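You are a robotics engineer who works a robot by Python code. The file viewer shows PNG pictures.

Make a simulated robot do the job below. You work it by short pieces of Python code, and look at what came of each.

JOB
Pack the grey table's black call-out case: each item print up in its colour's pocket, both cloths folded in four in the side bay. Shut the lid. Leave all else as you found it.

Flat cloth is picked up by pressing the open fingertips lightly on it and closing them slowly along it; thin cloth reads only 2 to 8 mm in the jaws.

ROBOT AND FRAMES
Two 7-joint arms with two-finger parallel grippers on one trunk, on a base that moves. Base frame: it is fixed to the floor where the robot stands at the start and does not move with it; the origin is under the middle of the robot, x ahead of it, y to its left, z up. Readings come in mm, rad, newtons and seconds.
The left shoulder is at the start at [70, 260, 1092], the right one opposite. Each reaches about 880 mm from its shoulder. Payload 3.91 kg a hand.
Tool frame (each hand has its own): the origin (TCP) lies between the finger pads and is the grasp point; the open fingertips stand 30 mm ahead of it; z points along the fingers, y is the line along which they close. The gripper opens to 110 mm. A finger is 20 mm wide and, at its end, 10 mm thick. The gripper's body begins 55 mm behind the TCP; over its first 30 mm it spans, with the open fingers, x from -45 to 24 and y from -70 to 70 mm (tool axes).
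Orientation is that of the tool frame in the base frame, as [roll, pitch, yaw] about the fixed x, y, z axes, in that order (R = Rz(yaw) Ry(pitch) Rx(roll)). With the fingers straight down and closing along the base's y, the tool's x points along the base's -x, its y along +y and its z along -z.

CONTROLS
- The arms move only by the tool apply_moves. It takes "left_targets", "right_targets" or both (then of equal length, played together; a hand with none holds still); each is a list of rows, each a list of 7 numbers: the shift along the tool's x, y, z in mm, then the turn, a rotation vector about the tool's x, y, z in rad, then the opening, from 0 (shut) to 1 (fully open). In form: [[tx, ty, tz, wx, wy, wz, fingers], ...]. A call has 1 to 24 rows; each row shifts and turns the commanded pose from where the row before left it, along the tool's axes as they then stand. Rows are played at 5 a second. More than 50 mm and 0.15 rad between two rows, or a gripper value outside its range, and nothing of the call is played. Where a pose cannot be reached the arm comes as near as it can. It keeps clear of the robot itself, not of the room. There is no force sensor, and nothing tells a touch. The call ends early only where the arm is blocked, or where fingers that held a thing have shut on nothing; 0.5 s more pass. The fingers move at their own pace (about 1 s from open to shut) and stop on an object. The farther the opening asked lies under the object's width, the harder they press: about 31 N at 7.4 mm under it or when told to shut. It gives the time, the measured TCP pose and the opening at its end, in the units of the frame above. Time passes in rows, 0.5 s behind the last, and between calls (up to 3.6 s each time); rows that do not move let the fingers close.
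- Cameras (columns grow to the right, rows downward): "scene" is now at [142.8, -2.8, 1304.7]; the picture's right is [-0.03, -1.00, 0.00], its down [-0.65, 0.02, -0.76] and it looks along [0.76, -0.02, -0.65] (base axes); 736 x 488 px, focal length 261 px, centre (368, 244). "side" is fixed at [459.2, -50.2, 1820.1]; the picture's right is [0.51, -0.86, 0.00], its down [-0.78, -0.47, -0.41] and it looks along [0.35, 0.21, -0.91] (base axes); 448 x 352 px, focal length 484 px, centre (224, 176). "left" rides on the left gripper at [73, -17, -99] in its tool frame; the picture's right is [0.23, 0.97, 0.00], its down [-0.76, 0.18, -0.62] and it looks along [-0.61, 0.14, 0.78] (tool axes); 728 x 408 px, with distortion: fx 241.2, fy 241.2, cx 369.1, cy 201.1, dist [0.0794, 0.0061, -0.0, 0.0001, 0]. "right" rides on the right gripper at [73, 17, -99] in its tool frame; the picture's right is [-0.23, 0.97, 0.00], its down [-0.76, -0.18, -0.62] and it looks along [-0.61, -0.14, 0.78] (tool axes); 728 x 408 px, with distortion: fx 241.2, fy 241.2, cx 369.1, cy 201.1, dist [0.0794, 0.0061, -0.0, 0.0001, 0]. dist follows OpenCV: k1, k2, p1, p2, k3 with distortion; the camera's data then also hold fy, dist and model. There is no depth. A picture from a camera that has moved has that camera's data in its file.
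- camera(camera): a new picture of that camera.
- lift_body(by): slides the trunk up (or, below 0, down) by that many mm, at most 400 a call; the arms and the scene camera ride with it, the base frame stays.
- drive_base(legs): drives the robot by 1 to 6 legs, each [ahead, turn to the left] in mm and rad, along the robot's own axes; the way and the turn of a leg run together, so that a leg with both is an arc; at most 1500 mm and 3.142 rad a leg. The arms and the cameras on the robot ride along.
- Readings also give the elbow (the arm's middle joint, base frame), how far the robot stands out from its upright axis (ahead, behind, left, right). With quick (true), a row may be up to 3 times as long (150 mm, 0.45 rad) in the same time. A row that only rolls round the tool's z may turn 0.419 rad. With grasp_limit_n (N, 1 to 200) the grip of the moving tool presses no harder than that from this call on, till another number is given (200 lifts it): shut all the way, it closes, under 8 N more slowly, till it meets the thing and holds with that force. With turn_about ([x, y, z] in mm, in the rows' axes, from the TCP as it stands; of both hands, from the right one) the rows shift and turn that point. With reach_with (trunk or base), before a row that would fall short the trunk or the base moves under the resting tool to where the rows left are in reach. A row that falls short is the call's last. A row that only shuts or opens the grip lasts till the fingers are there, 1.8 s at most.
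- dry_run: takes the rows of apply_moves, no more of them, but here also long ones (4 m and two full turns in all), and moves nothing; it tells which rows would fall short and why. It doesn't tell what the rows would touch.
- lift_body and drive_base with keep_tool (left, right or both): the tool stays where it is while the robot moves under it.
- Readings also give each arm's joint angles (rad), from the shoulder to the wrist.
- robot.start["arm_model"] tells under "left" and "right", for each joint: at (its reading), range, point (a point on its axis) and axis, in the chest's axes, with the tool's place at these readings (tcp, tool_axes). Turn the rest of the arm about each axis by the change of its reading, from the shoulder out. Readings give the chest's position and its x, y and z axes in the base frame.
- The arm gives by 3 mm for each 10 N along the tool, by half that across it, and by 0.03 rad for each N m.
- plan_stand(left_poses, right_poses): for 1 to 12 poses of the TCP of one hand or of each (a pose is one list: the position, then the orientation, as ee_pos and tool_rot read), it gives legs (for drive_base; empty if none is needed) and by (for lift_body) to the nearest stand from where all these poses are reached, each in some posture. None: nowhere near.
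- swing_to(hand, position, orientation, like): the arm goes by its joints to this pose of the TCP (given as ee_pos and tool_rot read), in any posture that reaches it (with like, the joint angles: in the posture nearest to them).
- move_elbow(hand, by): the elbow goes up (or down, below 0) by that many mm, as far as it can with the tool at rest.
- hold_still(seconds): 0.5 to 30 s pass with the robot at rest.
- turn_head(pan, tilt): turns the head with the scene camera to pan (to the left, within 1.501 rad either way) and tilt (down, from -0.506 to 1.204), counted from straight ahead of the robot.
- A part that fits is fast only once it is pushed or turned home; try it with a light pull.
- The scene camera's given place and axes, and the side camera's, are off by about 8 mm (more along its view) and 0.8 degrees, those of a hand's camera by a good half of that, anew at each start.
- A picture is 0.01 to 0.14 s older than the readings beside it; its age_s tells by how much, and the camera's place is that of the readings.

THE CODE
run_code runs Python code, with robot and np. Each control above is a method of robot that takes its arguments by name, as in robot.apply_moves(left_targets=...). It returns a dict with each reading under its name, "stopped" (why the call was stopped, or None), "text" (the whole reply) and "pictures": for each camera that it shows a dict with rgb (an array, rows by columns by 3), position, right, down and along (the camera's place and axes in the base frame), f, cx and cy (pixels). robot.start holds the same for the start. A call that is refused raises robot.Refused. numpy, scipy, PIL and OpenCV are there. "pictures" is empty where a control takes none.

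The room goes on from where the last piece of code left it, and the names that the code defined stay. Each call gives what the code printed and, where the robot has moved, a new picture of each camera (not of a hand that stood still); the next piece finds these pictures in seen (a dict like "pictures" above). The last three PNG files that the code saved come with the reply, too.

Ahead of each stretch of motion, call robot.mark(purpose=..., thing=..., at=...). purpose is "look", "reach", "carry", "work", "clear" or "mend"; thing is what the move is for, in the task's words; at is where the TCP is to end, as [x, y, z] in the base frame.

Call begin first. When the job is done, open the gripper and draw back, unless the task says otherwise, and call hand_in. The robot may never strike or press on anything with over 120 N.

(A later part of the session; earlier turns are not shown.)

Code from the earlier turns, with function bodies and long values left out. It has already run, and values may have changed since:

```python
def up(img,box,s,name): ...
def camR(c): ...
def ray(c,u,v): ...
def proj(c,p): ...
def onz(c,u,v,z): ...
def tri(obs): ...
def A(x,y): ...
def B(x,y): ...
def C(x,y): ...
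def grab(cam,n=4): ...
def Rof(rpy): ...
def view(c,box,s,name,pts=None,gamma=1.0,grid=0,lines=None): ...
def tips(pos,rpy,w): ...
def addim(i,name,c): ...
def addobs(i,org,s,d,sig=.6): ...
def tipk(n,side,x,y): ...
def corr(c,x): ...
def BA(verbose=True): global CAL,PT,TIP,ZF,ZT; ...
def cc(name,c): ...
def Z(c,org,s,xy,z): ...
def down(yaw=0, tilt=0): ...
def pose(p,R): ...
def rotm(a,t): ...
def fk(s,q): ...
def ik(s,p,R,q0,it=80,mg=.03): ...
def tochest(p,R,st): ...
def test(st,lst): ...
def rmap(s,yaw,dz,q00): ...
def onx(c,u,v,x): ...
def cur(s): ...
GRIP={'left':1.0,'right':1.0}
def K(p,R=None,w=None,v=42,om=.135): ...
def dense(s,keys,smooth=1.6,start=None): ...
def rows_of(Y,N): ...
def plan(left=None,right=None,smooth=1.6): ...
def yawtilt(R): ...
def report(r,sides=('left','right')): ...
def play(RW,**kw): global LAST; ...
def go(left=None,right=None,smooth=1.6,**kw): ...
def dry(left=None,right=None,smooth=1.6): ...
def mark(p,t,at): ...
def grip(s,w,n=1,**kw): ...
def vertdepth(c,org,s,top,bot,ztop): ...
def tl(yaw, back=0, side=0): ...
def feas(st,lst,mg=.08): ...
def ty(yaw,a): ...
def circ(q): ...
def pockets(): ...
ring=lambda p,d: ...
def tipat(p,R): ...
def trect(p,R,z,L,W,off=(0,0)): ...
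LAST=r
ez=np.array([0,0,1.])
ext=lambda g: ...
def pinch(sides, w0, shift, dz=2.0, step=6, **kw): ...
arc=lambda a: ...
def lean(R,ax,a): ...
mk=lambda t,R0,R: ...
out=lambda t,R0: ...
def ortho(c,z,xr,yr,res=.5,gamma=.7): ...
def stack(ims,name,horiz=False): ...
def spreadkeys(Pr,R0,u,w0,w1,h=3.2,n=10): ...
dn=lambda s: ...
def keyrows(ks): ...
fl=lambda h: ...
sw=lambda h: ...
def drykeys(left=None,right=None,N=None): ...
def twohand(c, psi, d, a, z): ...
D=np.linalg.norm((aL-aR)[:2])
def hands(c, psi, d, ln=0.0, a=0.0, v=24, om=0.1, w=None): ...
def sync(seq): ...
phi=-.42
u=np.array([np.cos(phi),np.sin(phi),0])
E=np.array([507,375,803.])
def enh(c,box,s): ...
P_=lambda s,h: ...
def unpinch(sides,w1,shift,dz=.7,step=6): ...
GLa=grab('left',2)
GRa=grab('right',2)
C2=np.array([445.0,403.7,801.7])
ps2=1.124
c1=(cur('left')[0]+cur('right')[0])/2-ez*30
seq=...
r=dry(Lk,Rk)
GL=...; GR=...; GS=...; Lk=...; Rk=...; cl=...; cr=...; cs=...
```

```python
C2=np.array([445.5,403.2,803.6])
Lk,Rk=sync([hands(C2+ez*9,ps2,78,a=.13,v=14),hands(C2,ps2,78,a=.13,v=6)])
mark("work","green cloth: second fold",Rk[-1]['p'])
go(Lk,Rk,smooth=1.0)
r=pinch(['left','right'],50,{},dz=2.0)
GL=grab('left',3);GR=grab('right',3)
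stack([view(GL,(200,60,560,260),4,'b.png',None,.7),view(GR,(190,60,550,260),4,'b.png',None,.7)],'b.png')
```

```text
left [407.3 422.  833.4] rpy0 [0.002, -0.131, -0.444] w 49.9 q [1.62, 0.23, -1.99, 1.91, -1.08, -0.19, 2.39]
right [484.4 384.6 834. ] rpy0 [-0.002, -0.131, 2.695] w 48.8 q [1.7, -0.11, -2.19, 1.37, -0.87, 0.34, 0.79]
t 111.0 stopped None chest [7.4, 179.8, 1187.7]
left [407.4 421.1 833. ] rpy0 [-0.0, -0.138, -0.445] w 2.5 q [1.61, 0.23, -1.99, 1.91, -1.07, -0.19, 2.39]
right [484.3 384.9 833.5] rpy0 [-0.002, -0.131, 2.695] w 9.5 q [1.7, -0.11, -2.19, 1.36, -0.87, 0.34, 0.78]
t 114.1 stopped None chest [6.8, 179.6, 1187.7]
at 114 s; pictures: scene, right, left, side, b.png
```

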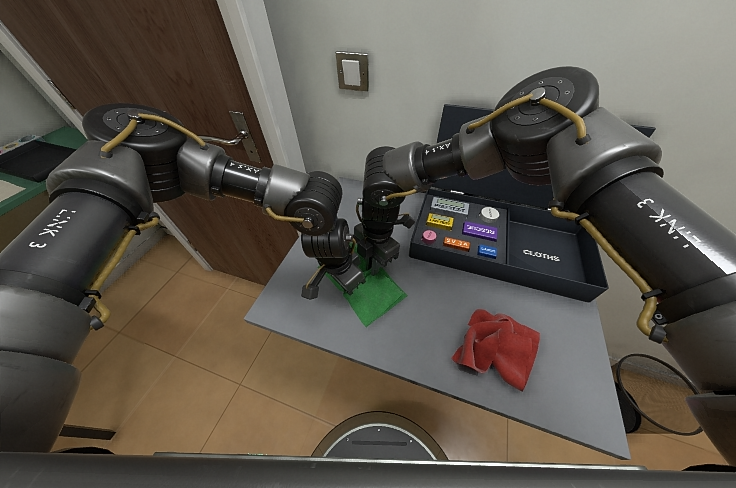

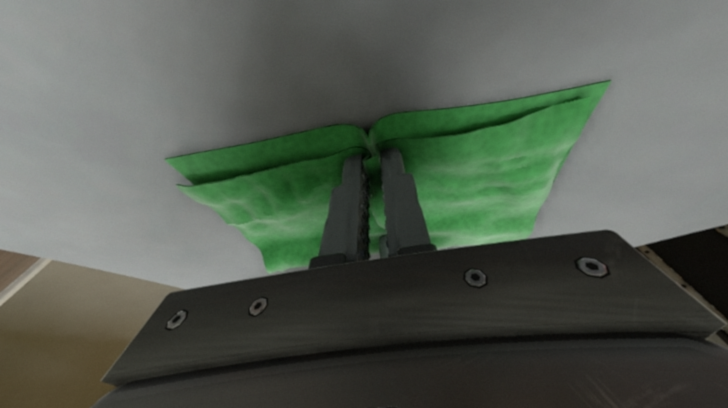

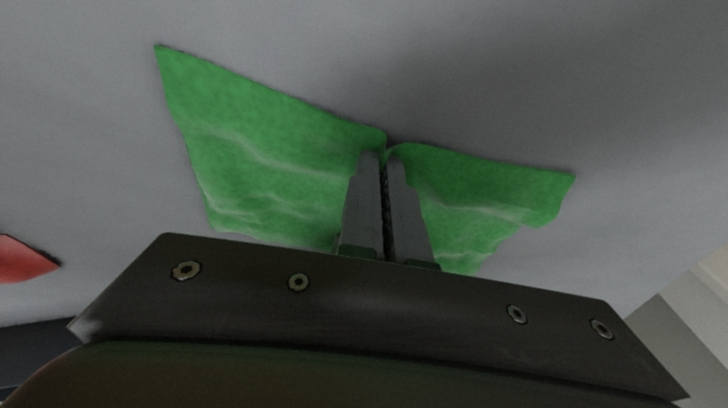

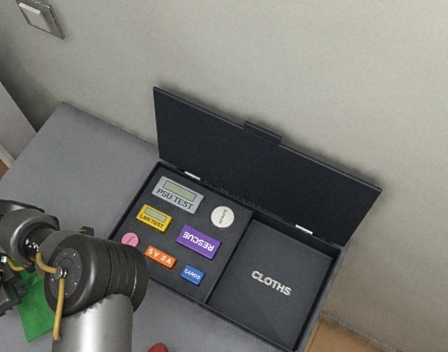

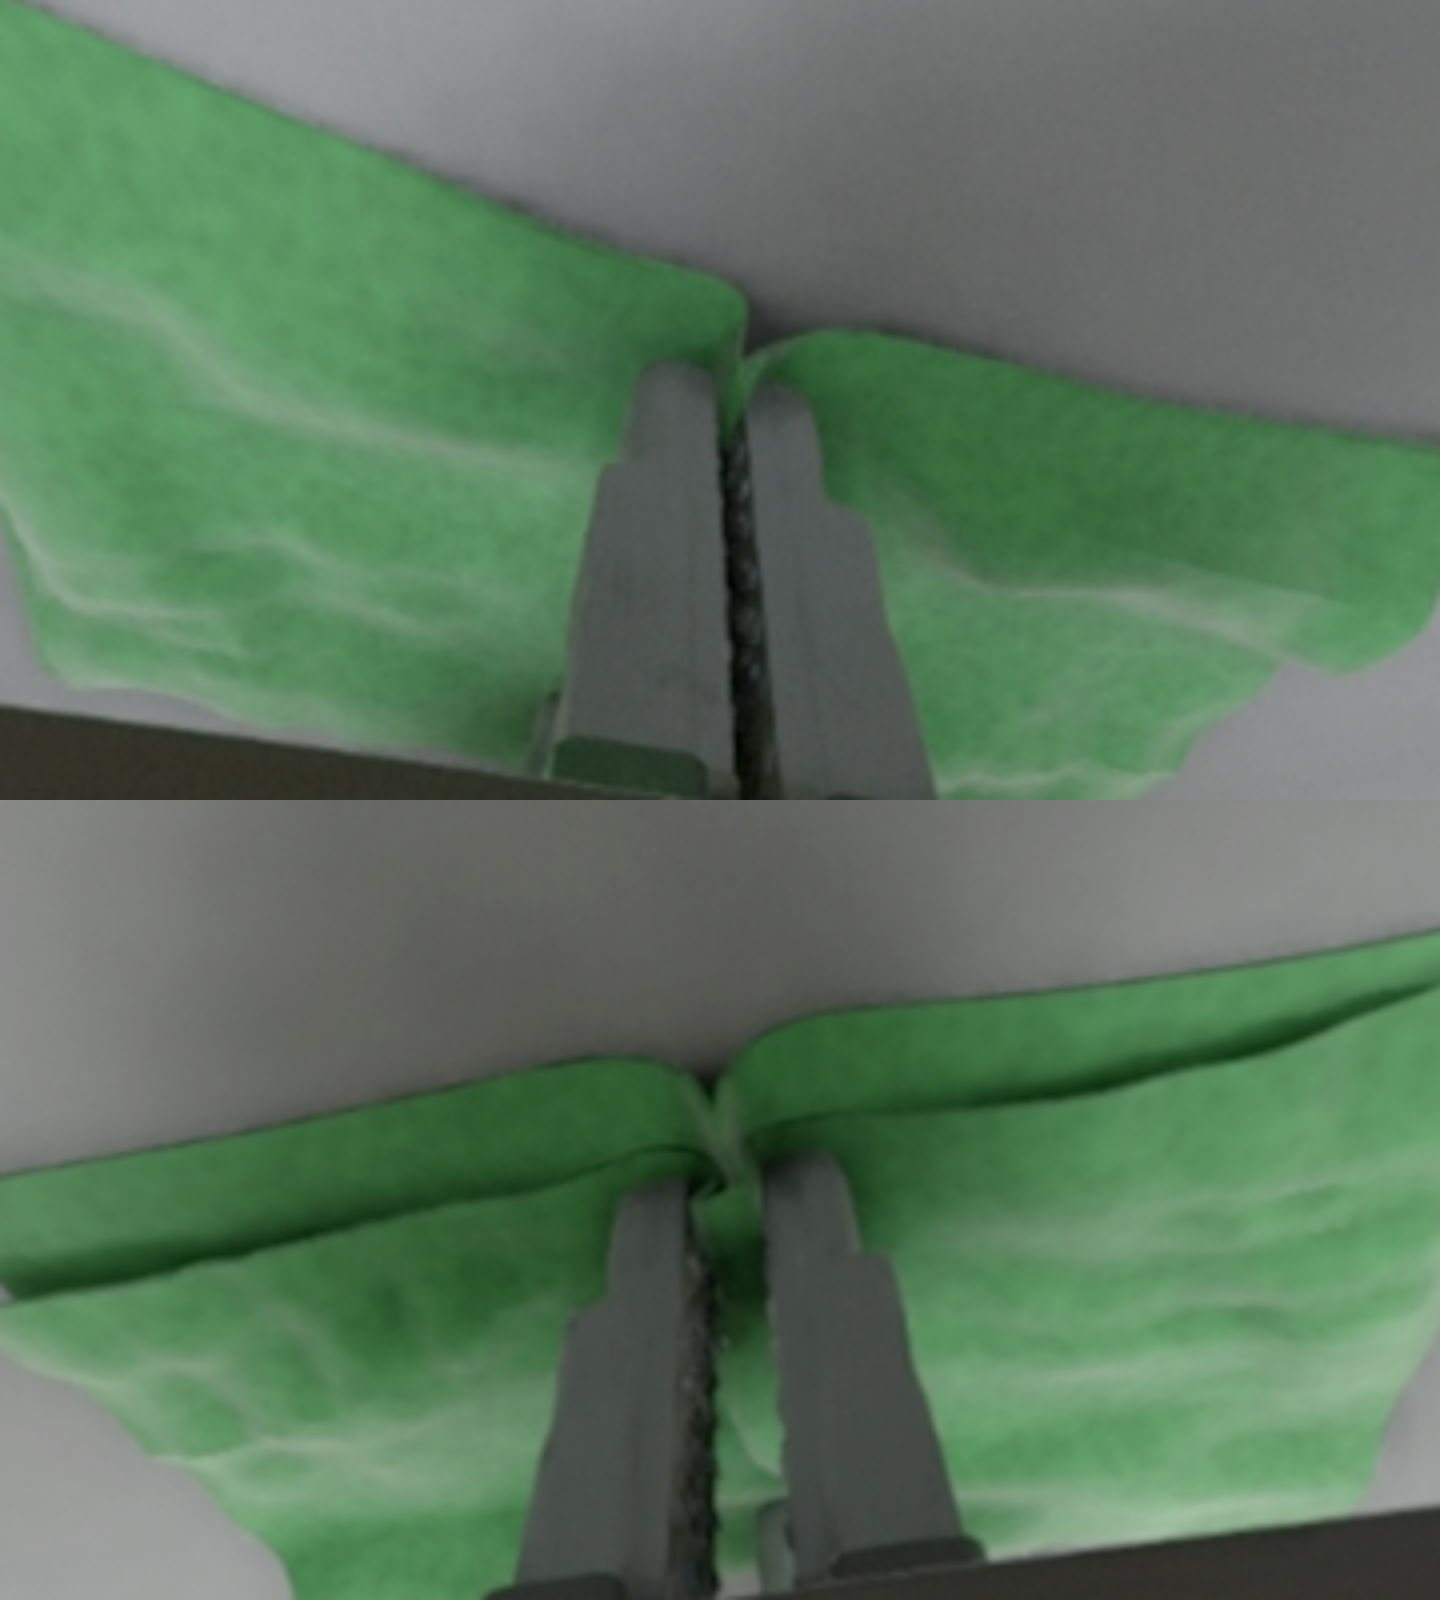

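```python
mark("work","green cloth: second fold",C2+ez*160)
Lk,Rk=sync([hands(C2+ez*40,ps2,78,a=.13,v=14),hands(C2+ez*130,ps2,78,a=.13,v=20)])
go(Lk,Rk,smooth=1.3)
GL=grab('left',4);GR=grab('right',4);GS=grab('scene',4)
stack([view(GL,(290,50,470,230),4,'b.png',None,.7),view(GR,(280,50,460,230),4,'b.png',None,.7)],'b.png',True)
view(GS,(310,210,430,320),8,'c.png',None,.7,10)
```

```text
left [407.5 421.9 961. ] rpy0 [-0.0, -0.124, -0.446] w 2.5 q [1.87, 0.26, -1.85, 2.02, -1.19, 0.07, 2.51]
right [484.5 384.7 962. ] rpy0 [-0.0, -0.133, 2.695] w 9.4 q [1.94, -0.06, -2.08, 1.48, -0.96, 0.51, 0.84]
t 116.4 stopped None chest [7.6, 179.9, 1186.8]
at 118 s; pictures: scene, right, left, side, b.png, c.png
```

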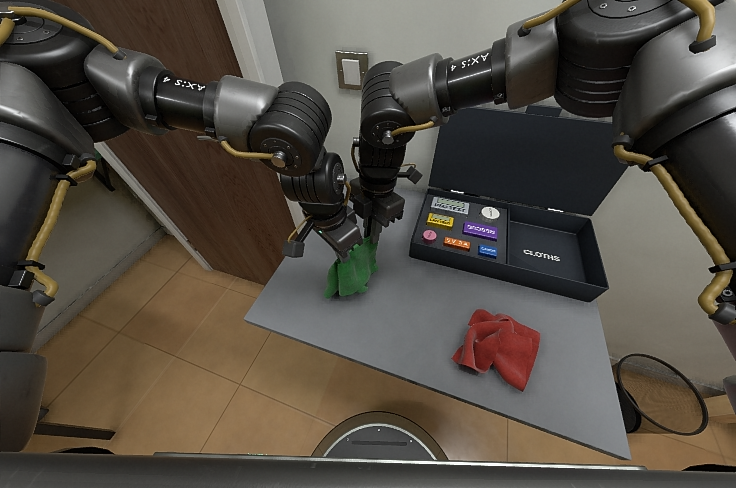

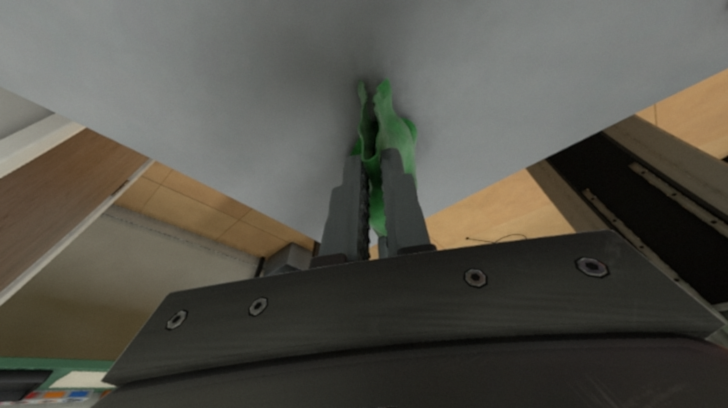

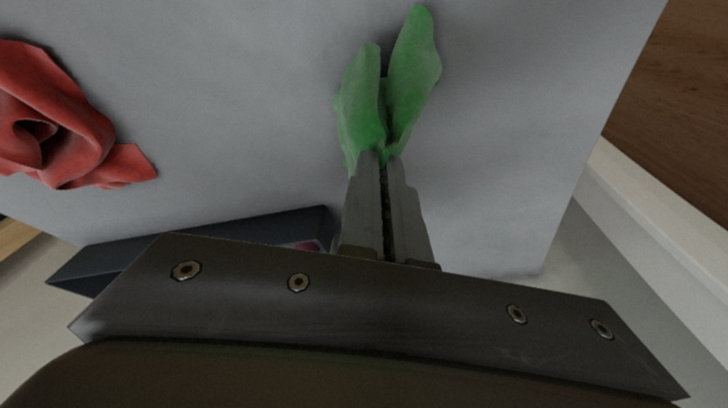

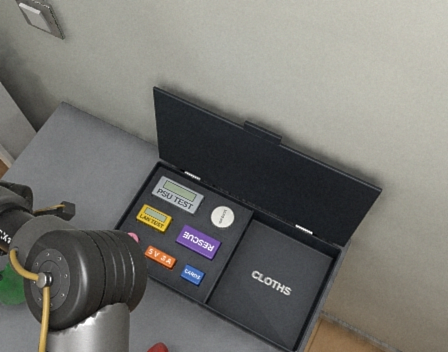

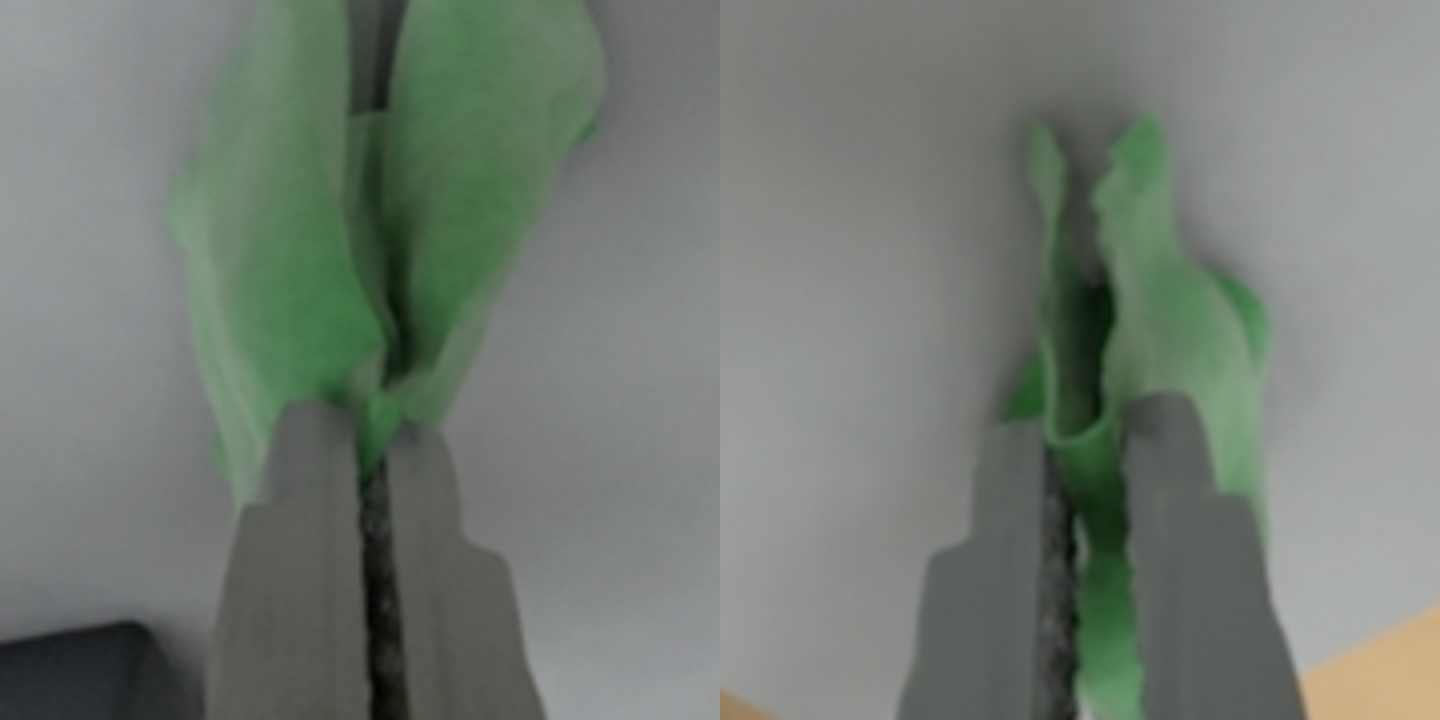

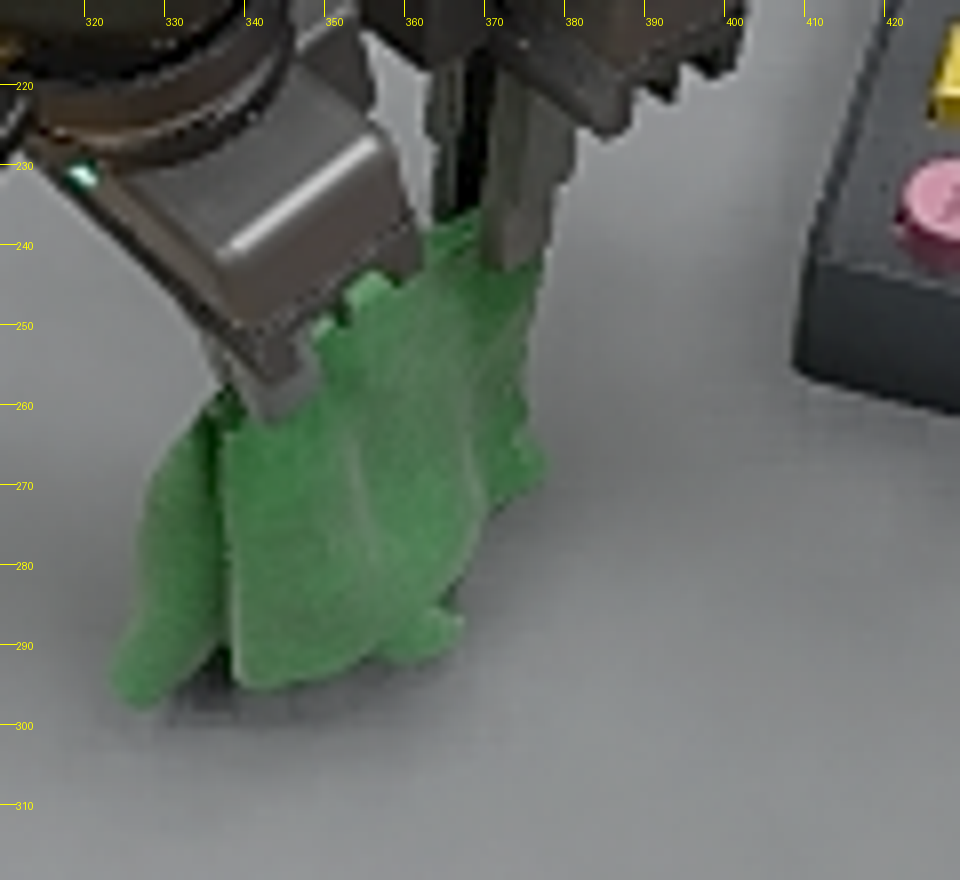

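```python
print(cur('left'),cur('right'),GRIP)
```

```text
(array([407.5, 421.9, 961. ]), array([[-0.9,  0.4,  0.1],
       [ 0.4,  0.9, -0.1],
       [-0.1, -0. , -1. ]])) (array([484.5, 384.7, 962. ]), array([[ 0.9, -0.4, -0.1],
       [-0.4, -0.9,  0.1],
       [-0.1, -0. , -1. ]])) {'left': 0.0, 'right': 0.0}
at 118 s; pictures: none, as the robot has not moved
```

```python
P={c:grab(c,3) for c in ['scene','side','left','right']}
a=view(P['scene'],(150,100,600,400),3,'a.png',gamma=.8)
b=view(P['side'],(0,0,448,352),3,'b.png',gamma=.8)
stack([view(P['left'],(0,0,728,408),2,'t.png',gamma=.7),view(P['right'],(0,0,728,408),2,'t.png',gamma=.7)],'c.png')
print(LAST['text'])
```

```text
clock: 116.4
left_ee_pos: [407.5, 421.9, 961.0]
left_tool_rot: [3.142, 0.124, 2.696]
left_gripper_width: 2.5
left_joint angles: [1.871, 0.265, -1.852, 2.025, -1.19, 0.073, 2.51]
left_elbow: [286.0, 644.0, 1289.0]
right_ee_pos: [484.5, 384.7, 962.0]
right_tool_rot: [3.142, 0.133, -0.447]
right_gripper_width: 9.4
right_joint angles: [1.944, -0.059, -2.08, 1.477, -0.962, 0.508, 0.843]
right_elbow: [481.0, 138.0, 1310.0]
left joints allow a turn about the tool's z of: [2.967, -0.524]
right joints allow a turn about the tool's z of: [2.269, -2.967]
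trunk travel left (down, up): [-697.0, 243.0]
robot x, y, heading: [8.7, 179.5, 0.376]
stands out: [590.0, 280.0, 400.0, 320.0]
chest position: [7.6, 179.9, 1186.8]
chest axes: [[0.9314, 0.3641, -0.0004], [-0.3641, 0.9314, 0.0], [0.0004, 0.0001, 1.0]]
head pan, tilt: [0.0, 0.869]
at 118 s; pictures: b.png, t.png, c.png
```

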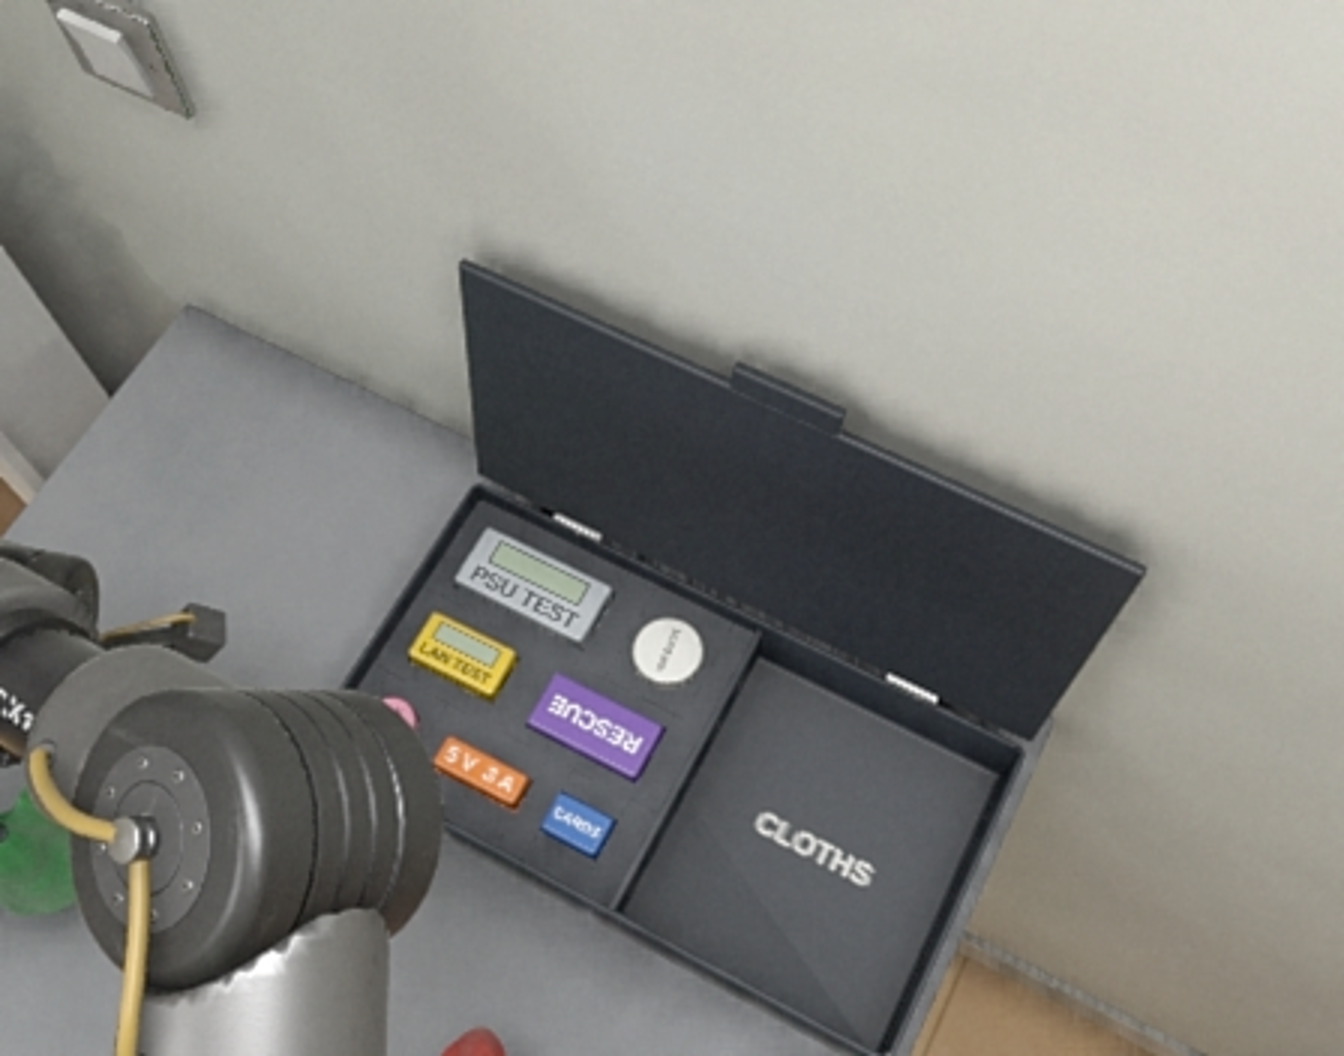

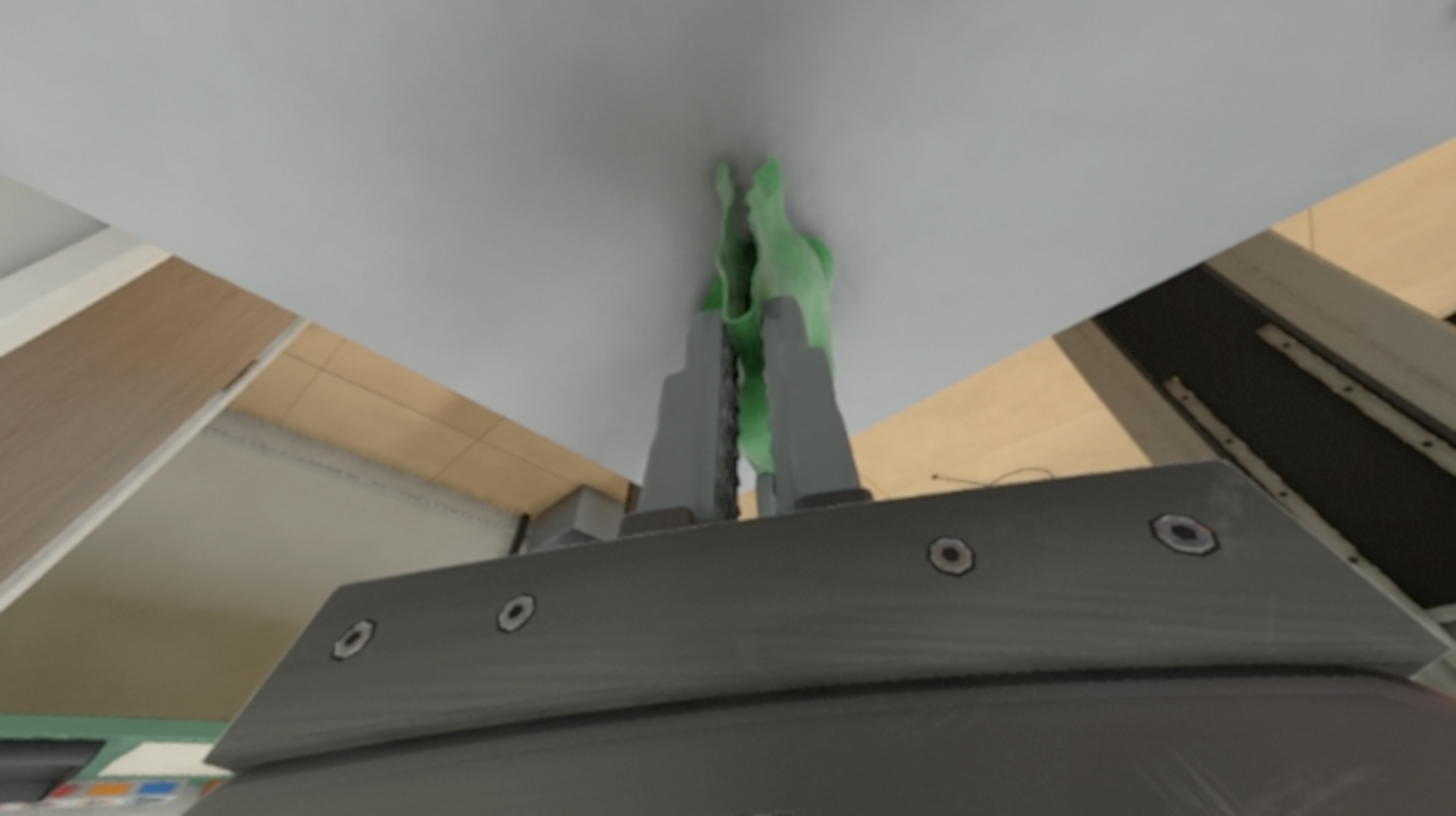

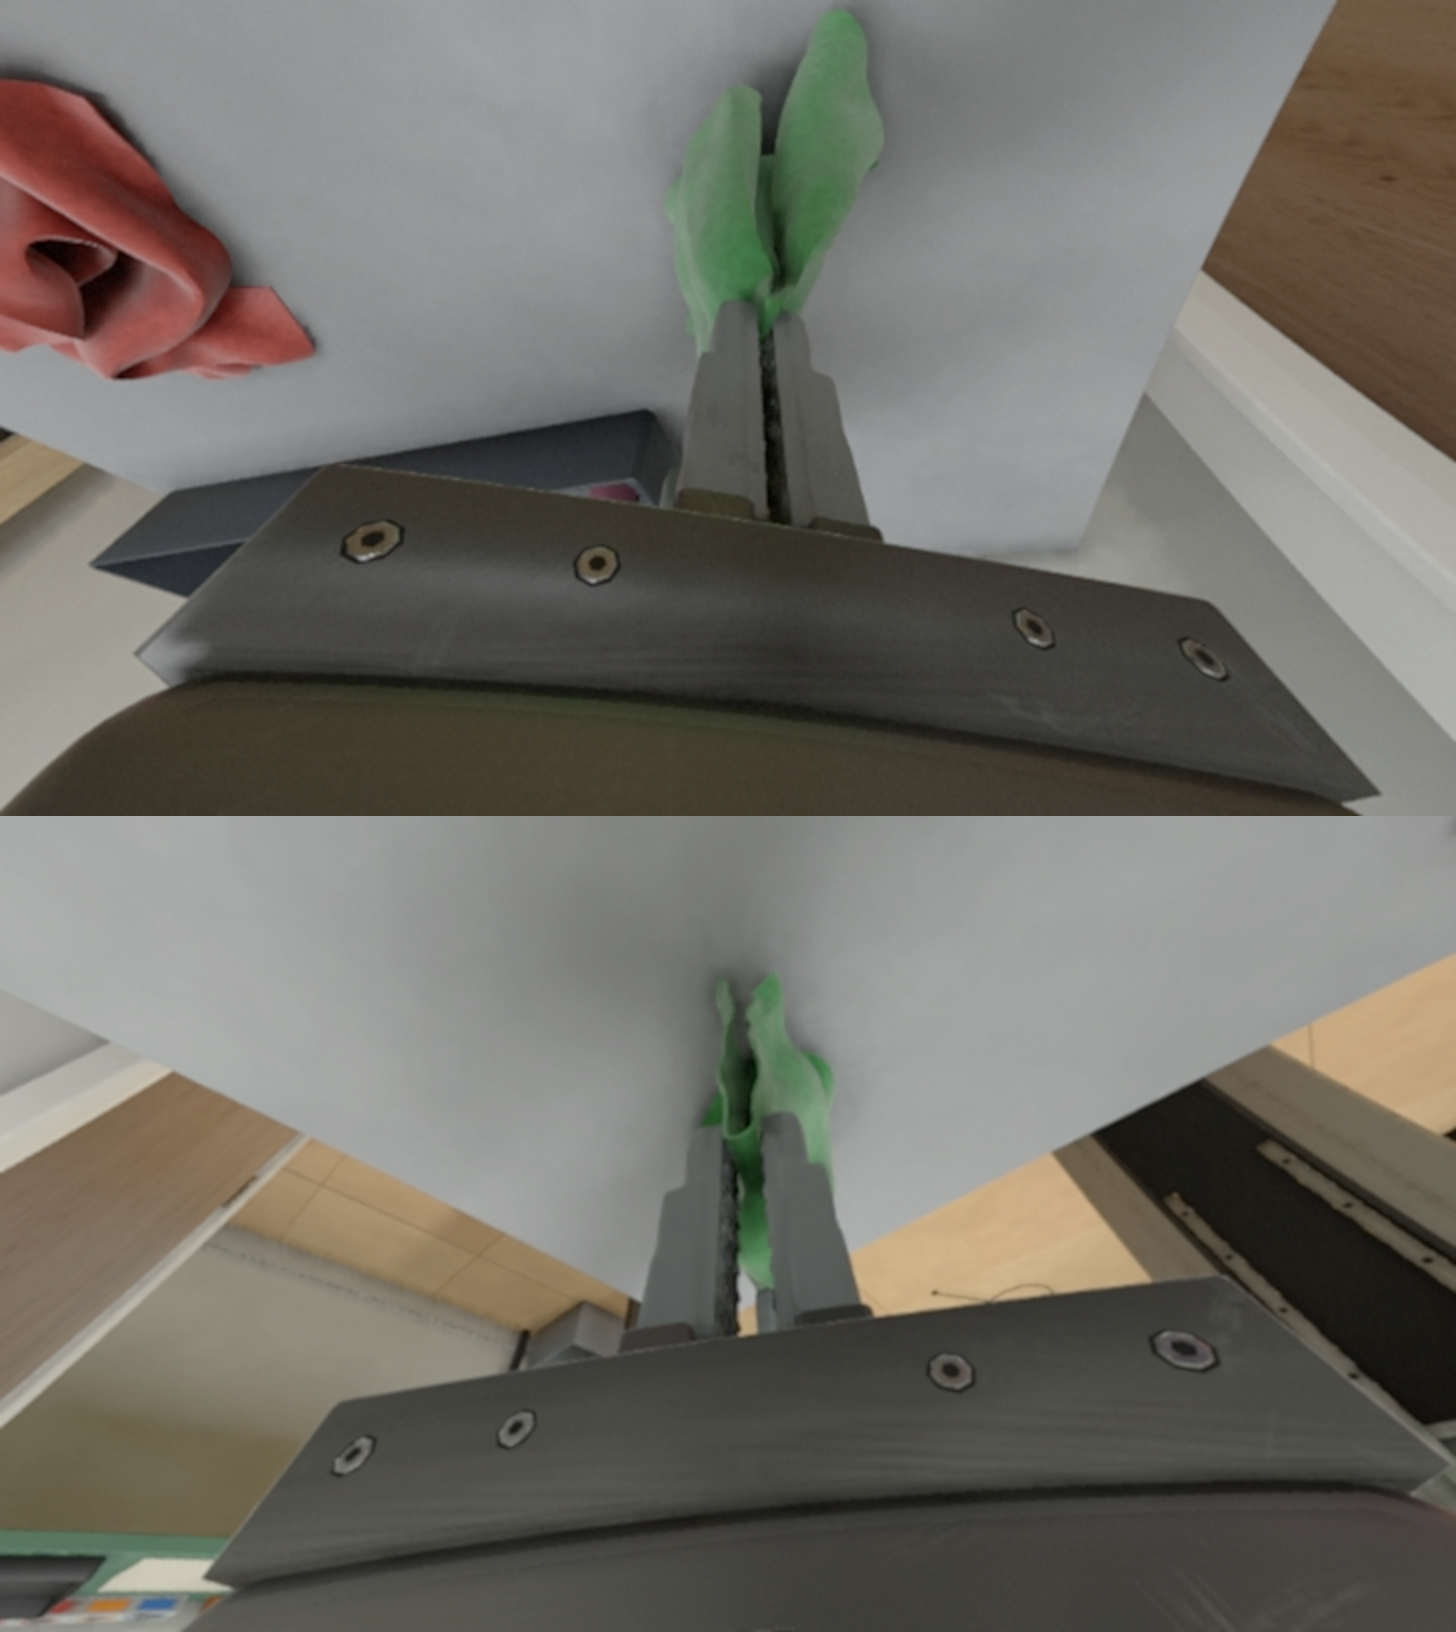

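View a.png

```text
The path a.png is not an absolute path, it should start with `/`. Maybe you meant /a.png?
```

```python
a=view(P['scene'],(220,130,460,360),5,'a.png',gamma=.8,grid=20)
b=view(P['right'],(320,60,450,260),6,'b.png',gamma=.7,grid=20)
```

```text
at 118 s; pictures: a.png, b.png
```

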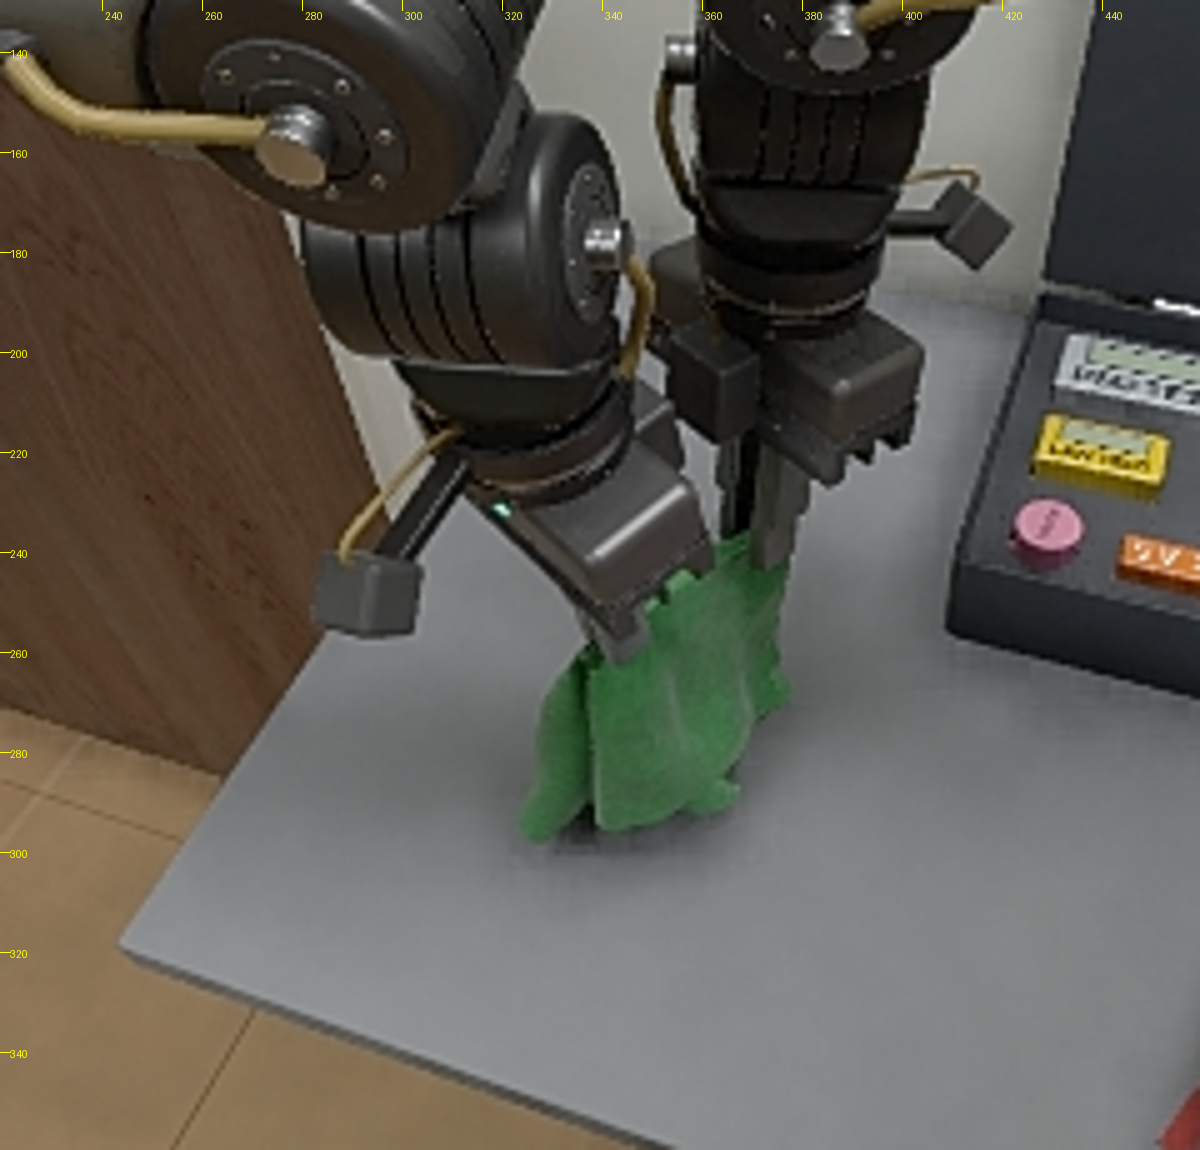

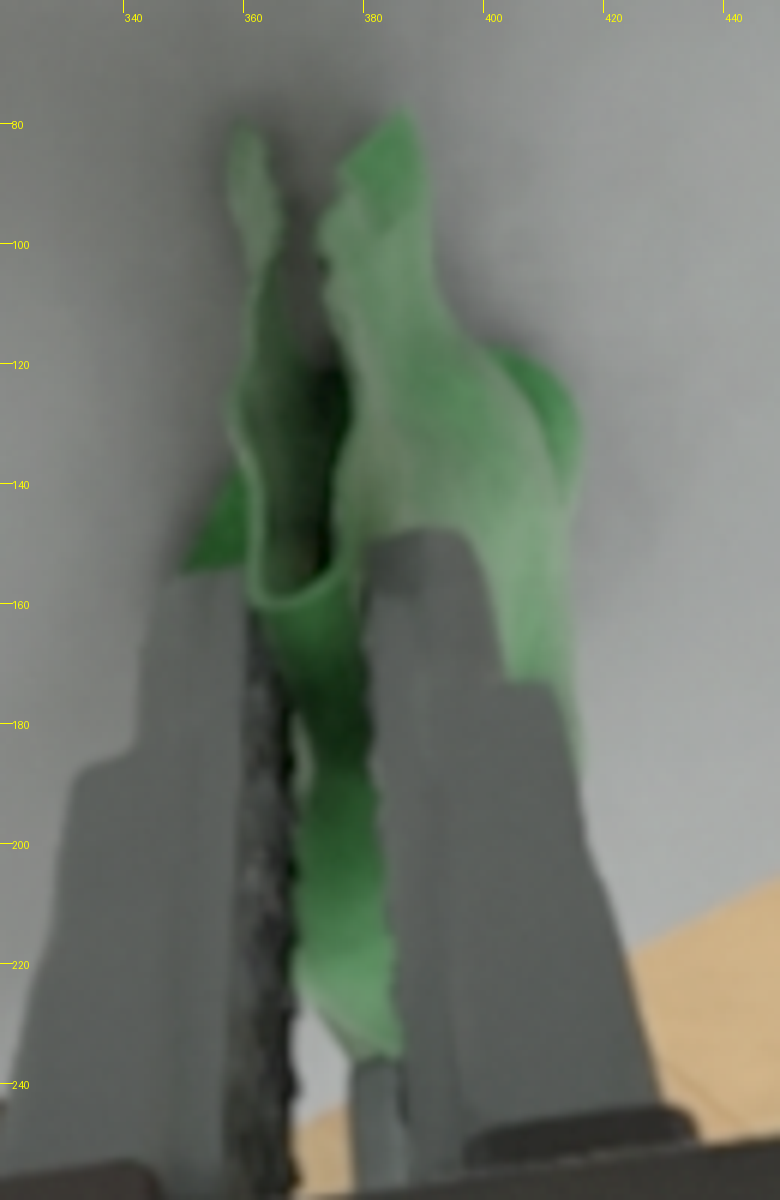

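```python
c=np.array([455,365,1005.])
L,R_=sync([hands(c,0.79,78,a=.13,v=30,om=.1)])
r=dry(L,R_)
if 'every row' in r['text']:
    mark('carry','green cloth',L[-1]['p'])
    go(L,R_)
    P={c:grab(c,3) for c in ['scene','left','right']}
    a=view(P['scene'],(220,100,480,340),5,'a.png',gamma=.8,grid=20)
    stack([view(P['left'],(280,0,480,260),4,'b.png',gamma=.7,grid=20),view(P['right'],(280,0,480,260),4,'b.png',gamma=.7,grid=20)],'b.png',True)
```

```text
dry 5 every row is in reach
left [ 424.8  394.6 1035.4] rpy0 [0.0, -0.126, -0.782] w 2.5 q [2.0, 0.22, -1.77, 1.92, -1.22, 0.29, 2.16]
right [ 485.9  334.6 1035.1] rpy0 [0.002, -0.131, 2.362] w 9.4 q [2.05, 0.12, -1.94, 1.68, -1.08, 0.5, 1.19]
t 119.1 stopped None chest [7.7, 179.7, 1186.8]
at 120 s; pictures: scene, right, left, side, a.png, b.png
```

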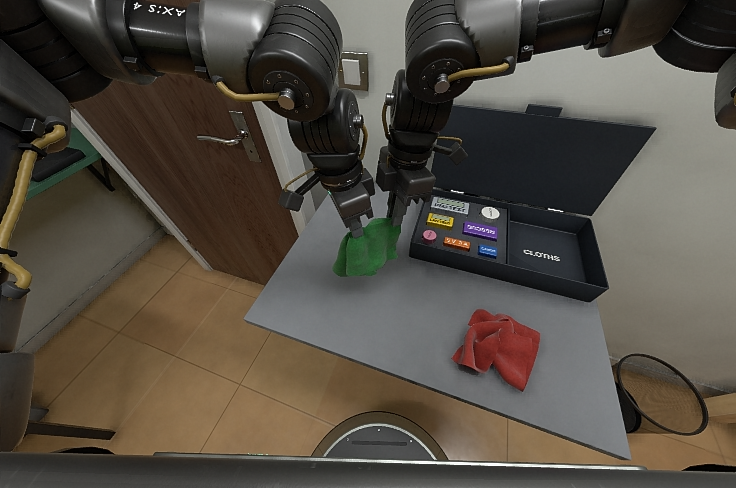

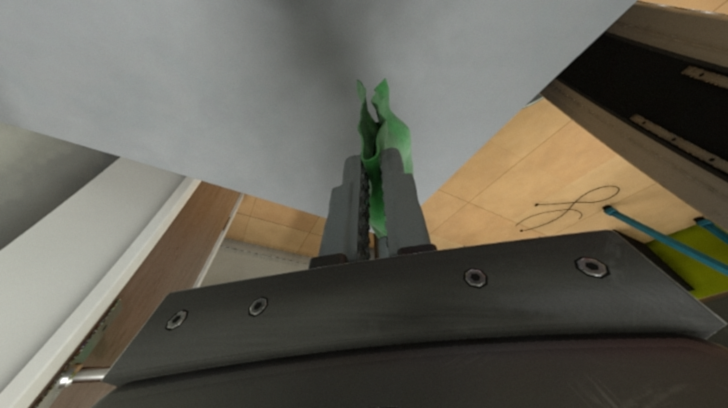

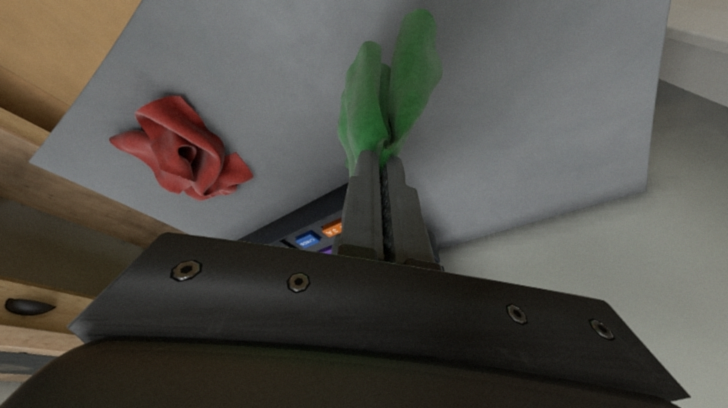

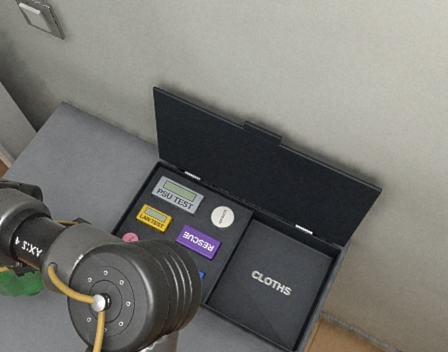

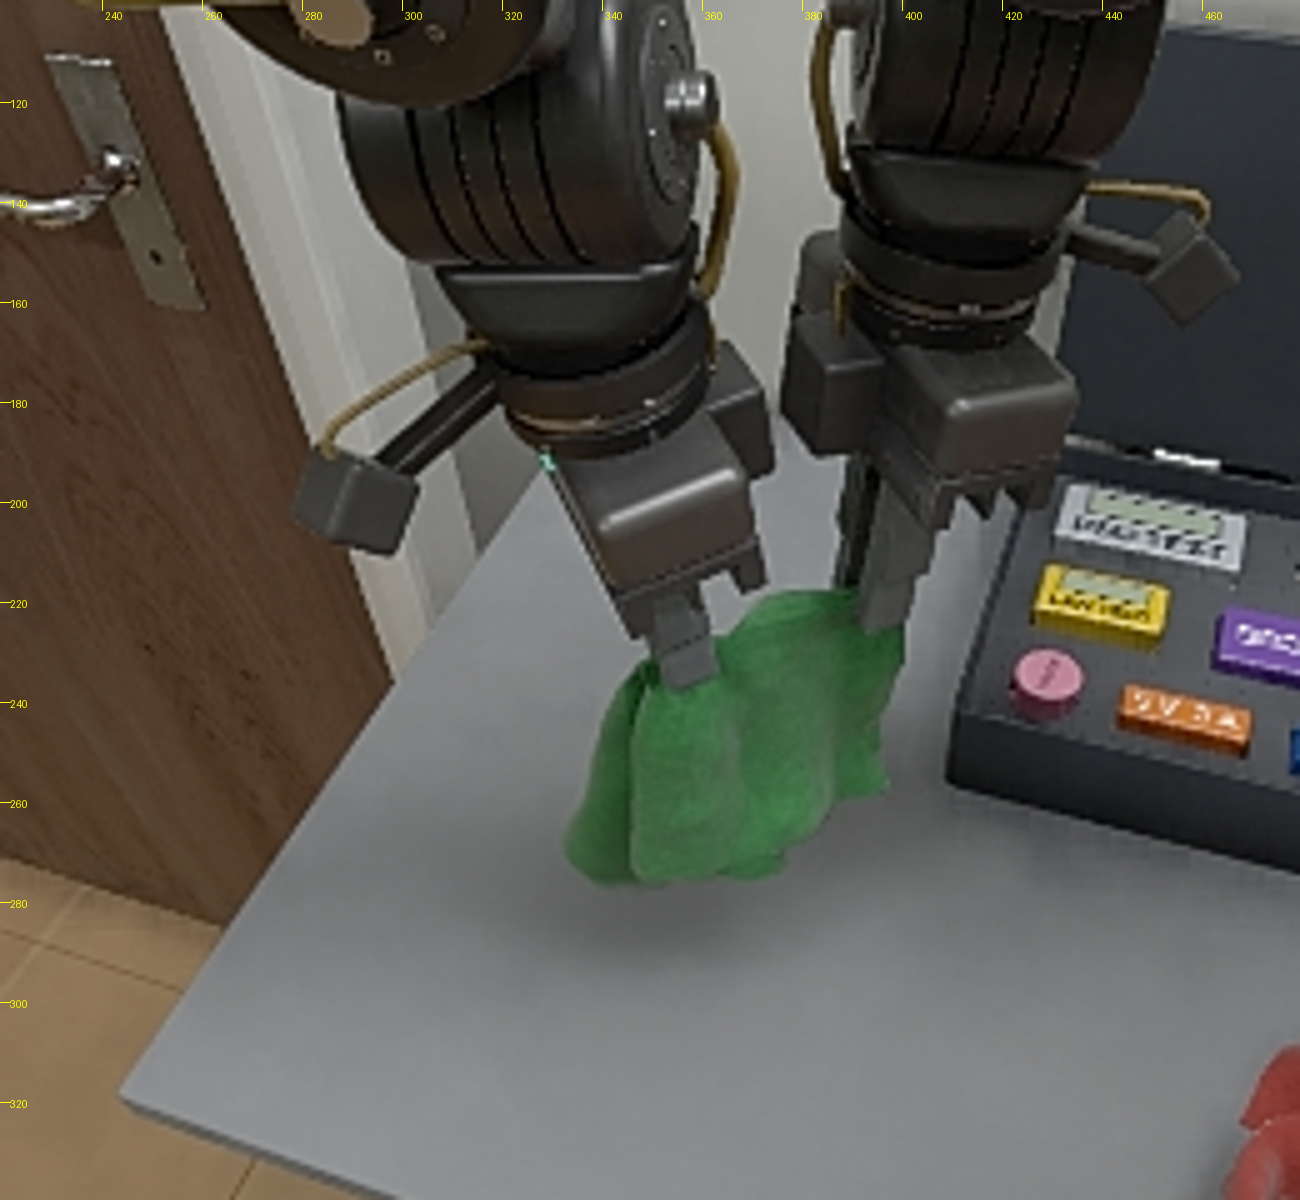

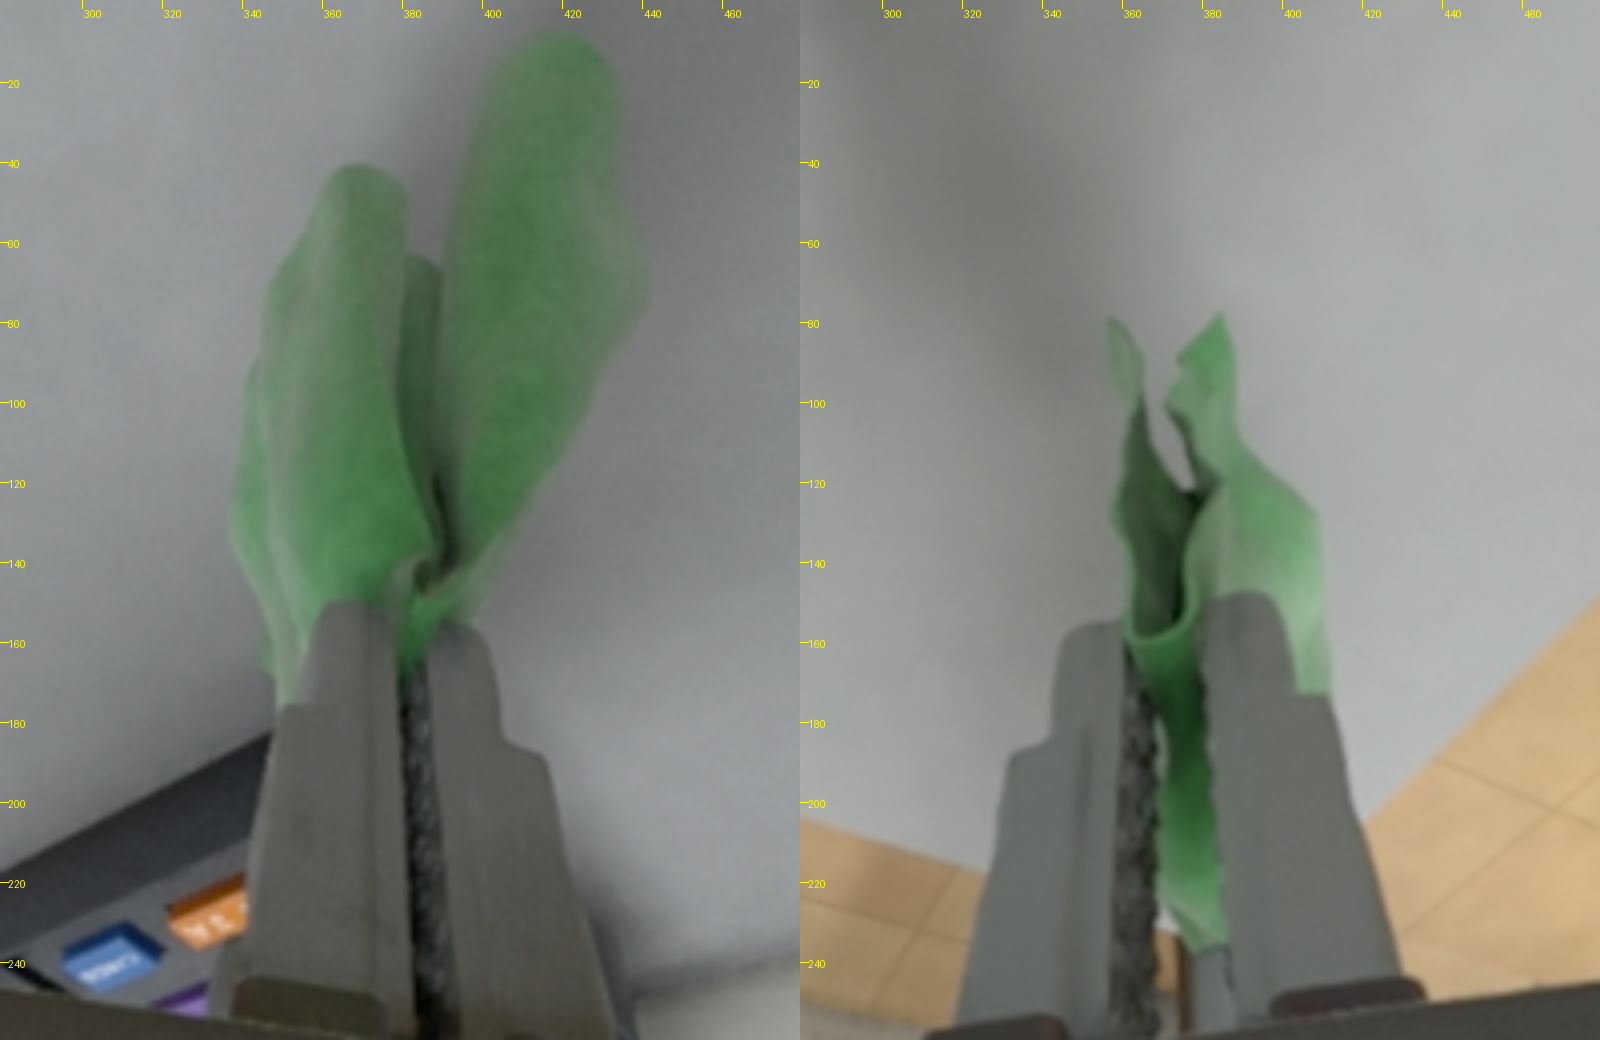

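```python
S=cc('scene',P['scene']); Lc=cc('left',P['left']); Rc_=cc('right',P['right'])
psi=.79; u=np.array([np.cos(psi),np.sin(psi),0]); vv=np.array([-np.sin(psi),np.cos(psi),0]); c0=np.array([455,365,1005.])
loc=lambda p:np.round([(p-c0)@u,(p-c0)@vv,p[2]-c0[2]],0)
for nm,obs in dict(cornerR=[(S,397,257),(Rc_,385,78)],cornerR2=[(S,397,257),(Rc_,357,79)],nearL=[(S,347,273),(Lc,368,41)],farL=[(S,335,272),(Lc,418,8)],mid=[(S,375,274),(Lc,385,64)],mid2=[(S,375,274),(Lc,342,92)]).items():
    p,e=tri(obs); print(nm,loc(p),e)
print(loc(S['position']),loc(Lc['position']),loc(Rc_['position']))
# draw grid in plane u=0
lines=[]
for z in range(0,-181,-20): lines.append(proj(S,[c0+vv*v+ez*z-u*8 for v in np.linspace(-80,120,11)]))
for v in range(-80,121,20): lines.append(proj(S,[c0+vv*v+ez*z-u*8 for z in np.linspace(0,-180,10)]))
view(P['scene'],(310,200,420,300),10,'a.png',gamma=.7,lines=lines)
P6={c:grab(c,8) for c in ['scene','right']}
view(P6['scene'],(310,200,420,300),10,'b.png',gamma=.6)
view(P6['right'],(340,70,420,180),10,'c.png',gamma=.45)
```

```text
cornerR [ -15.  -46. -104.] [array([-0., -0.]), array([ 0., -0.])]
cornerR2 [   4.  -50. -123.] [array([-2.7, -1.8]), array([ 5. , -7.7])]
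nearL [-18.  75. -92.] [array([-0.4,  0.3]), array([-0.2,  1.7])]
farL [  14.   96. -120.] [array([-0.7,  0.3]), array([-0.7,  2.9])]
mid [   8.   18. -186.] [array([-6.8,  4.2]), array([-3.5, 19.9])]
mid2 [ -32.   20. -116.] [array([-1.9,  1.8]), array([0.3, 6.7])]
[-323.  139.  371.] [-22. 125. 117.] [ -13. -127.  116.]
at 120 s; pictures: a.png, b.png, c.png
```

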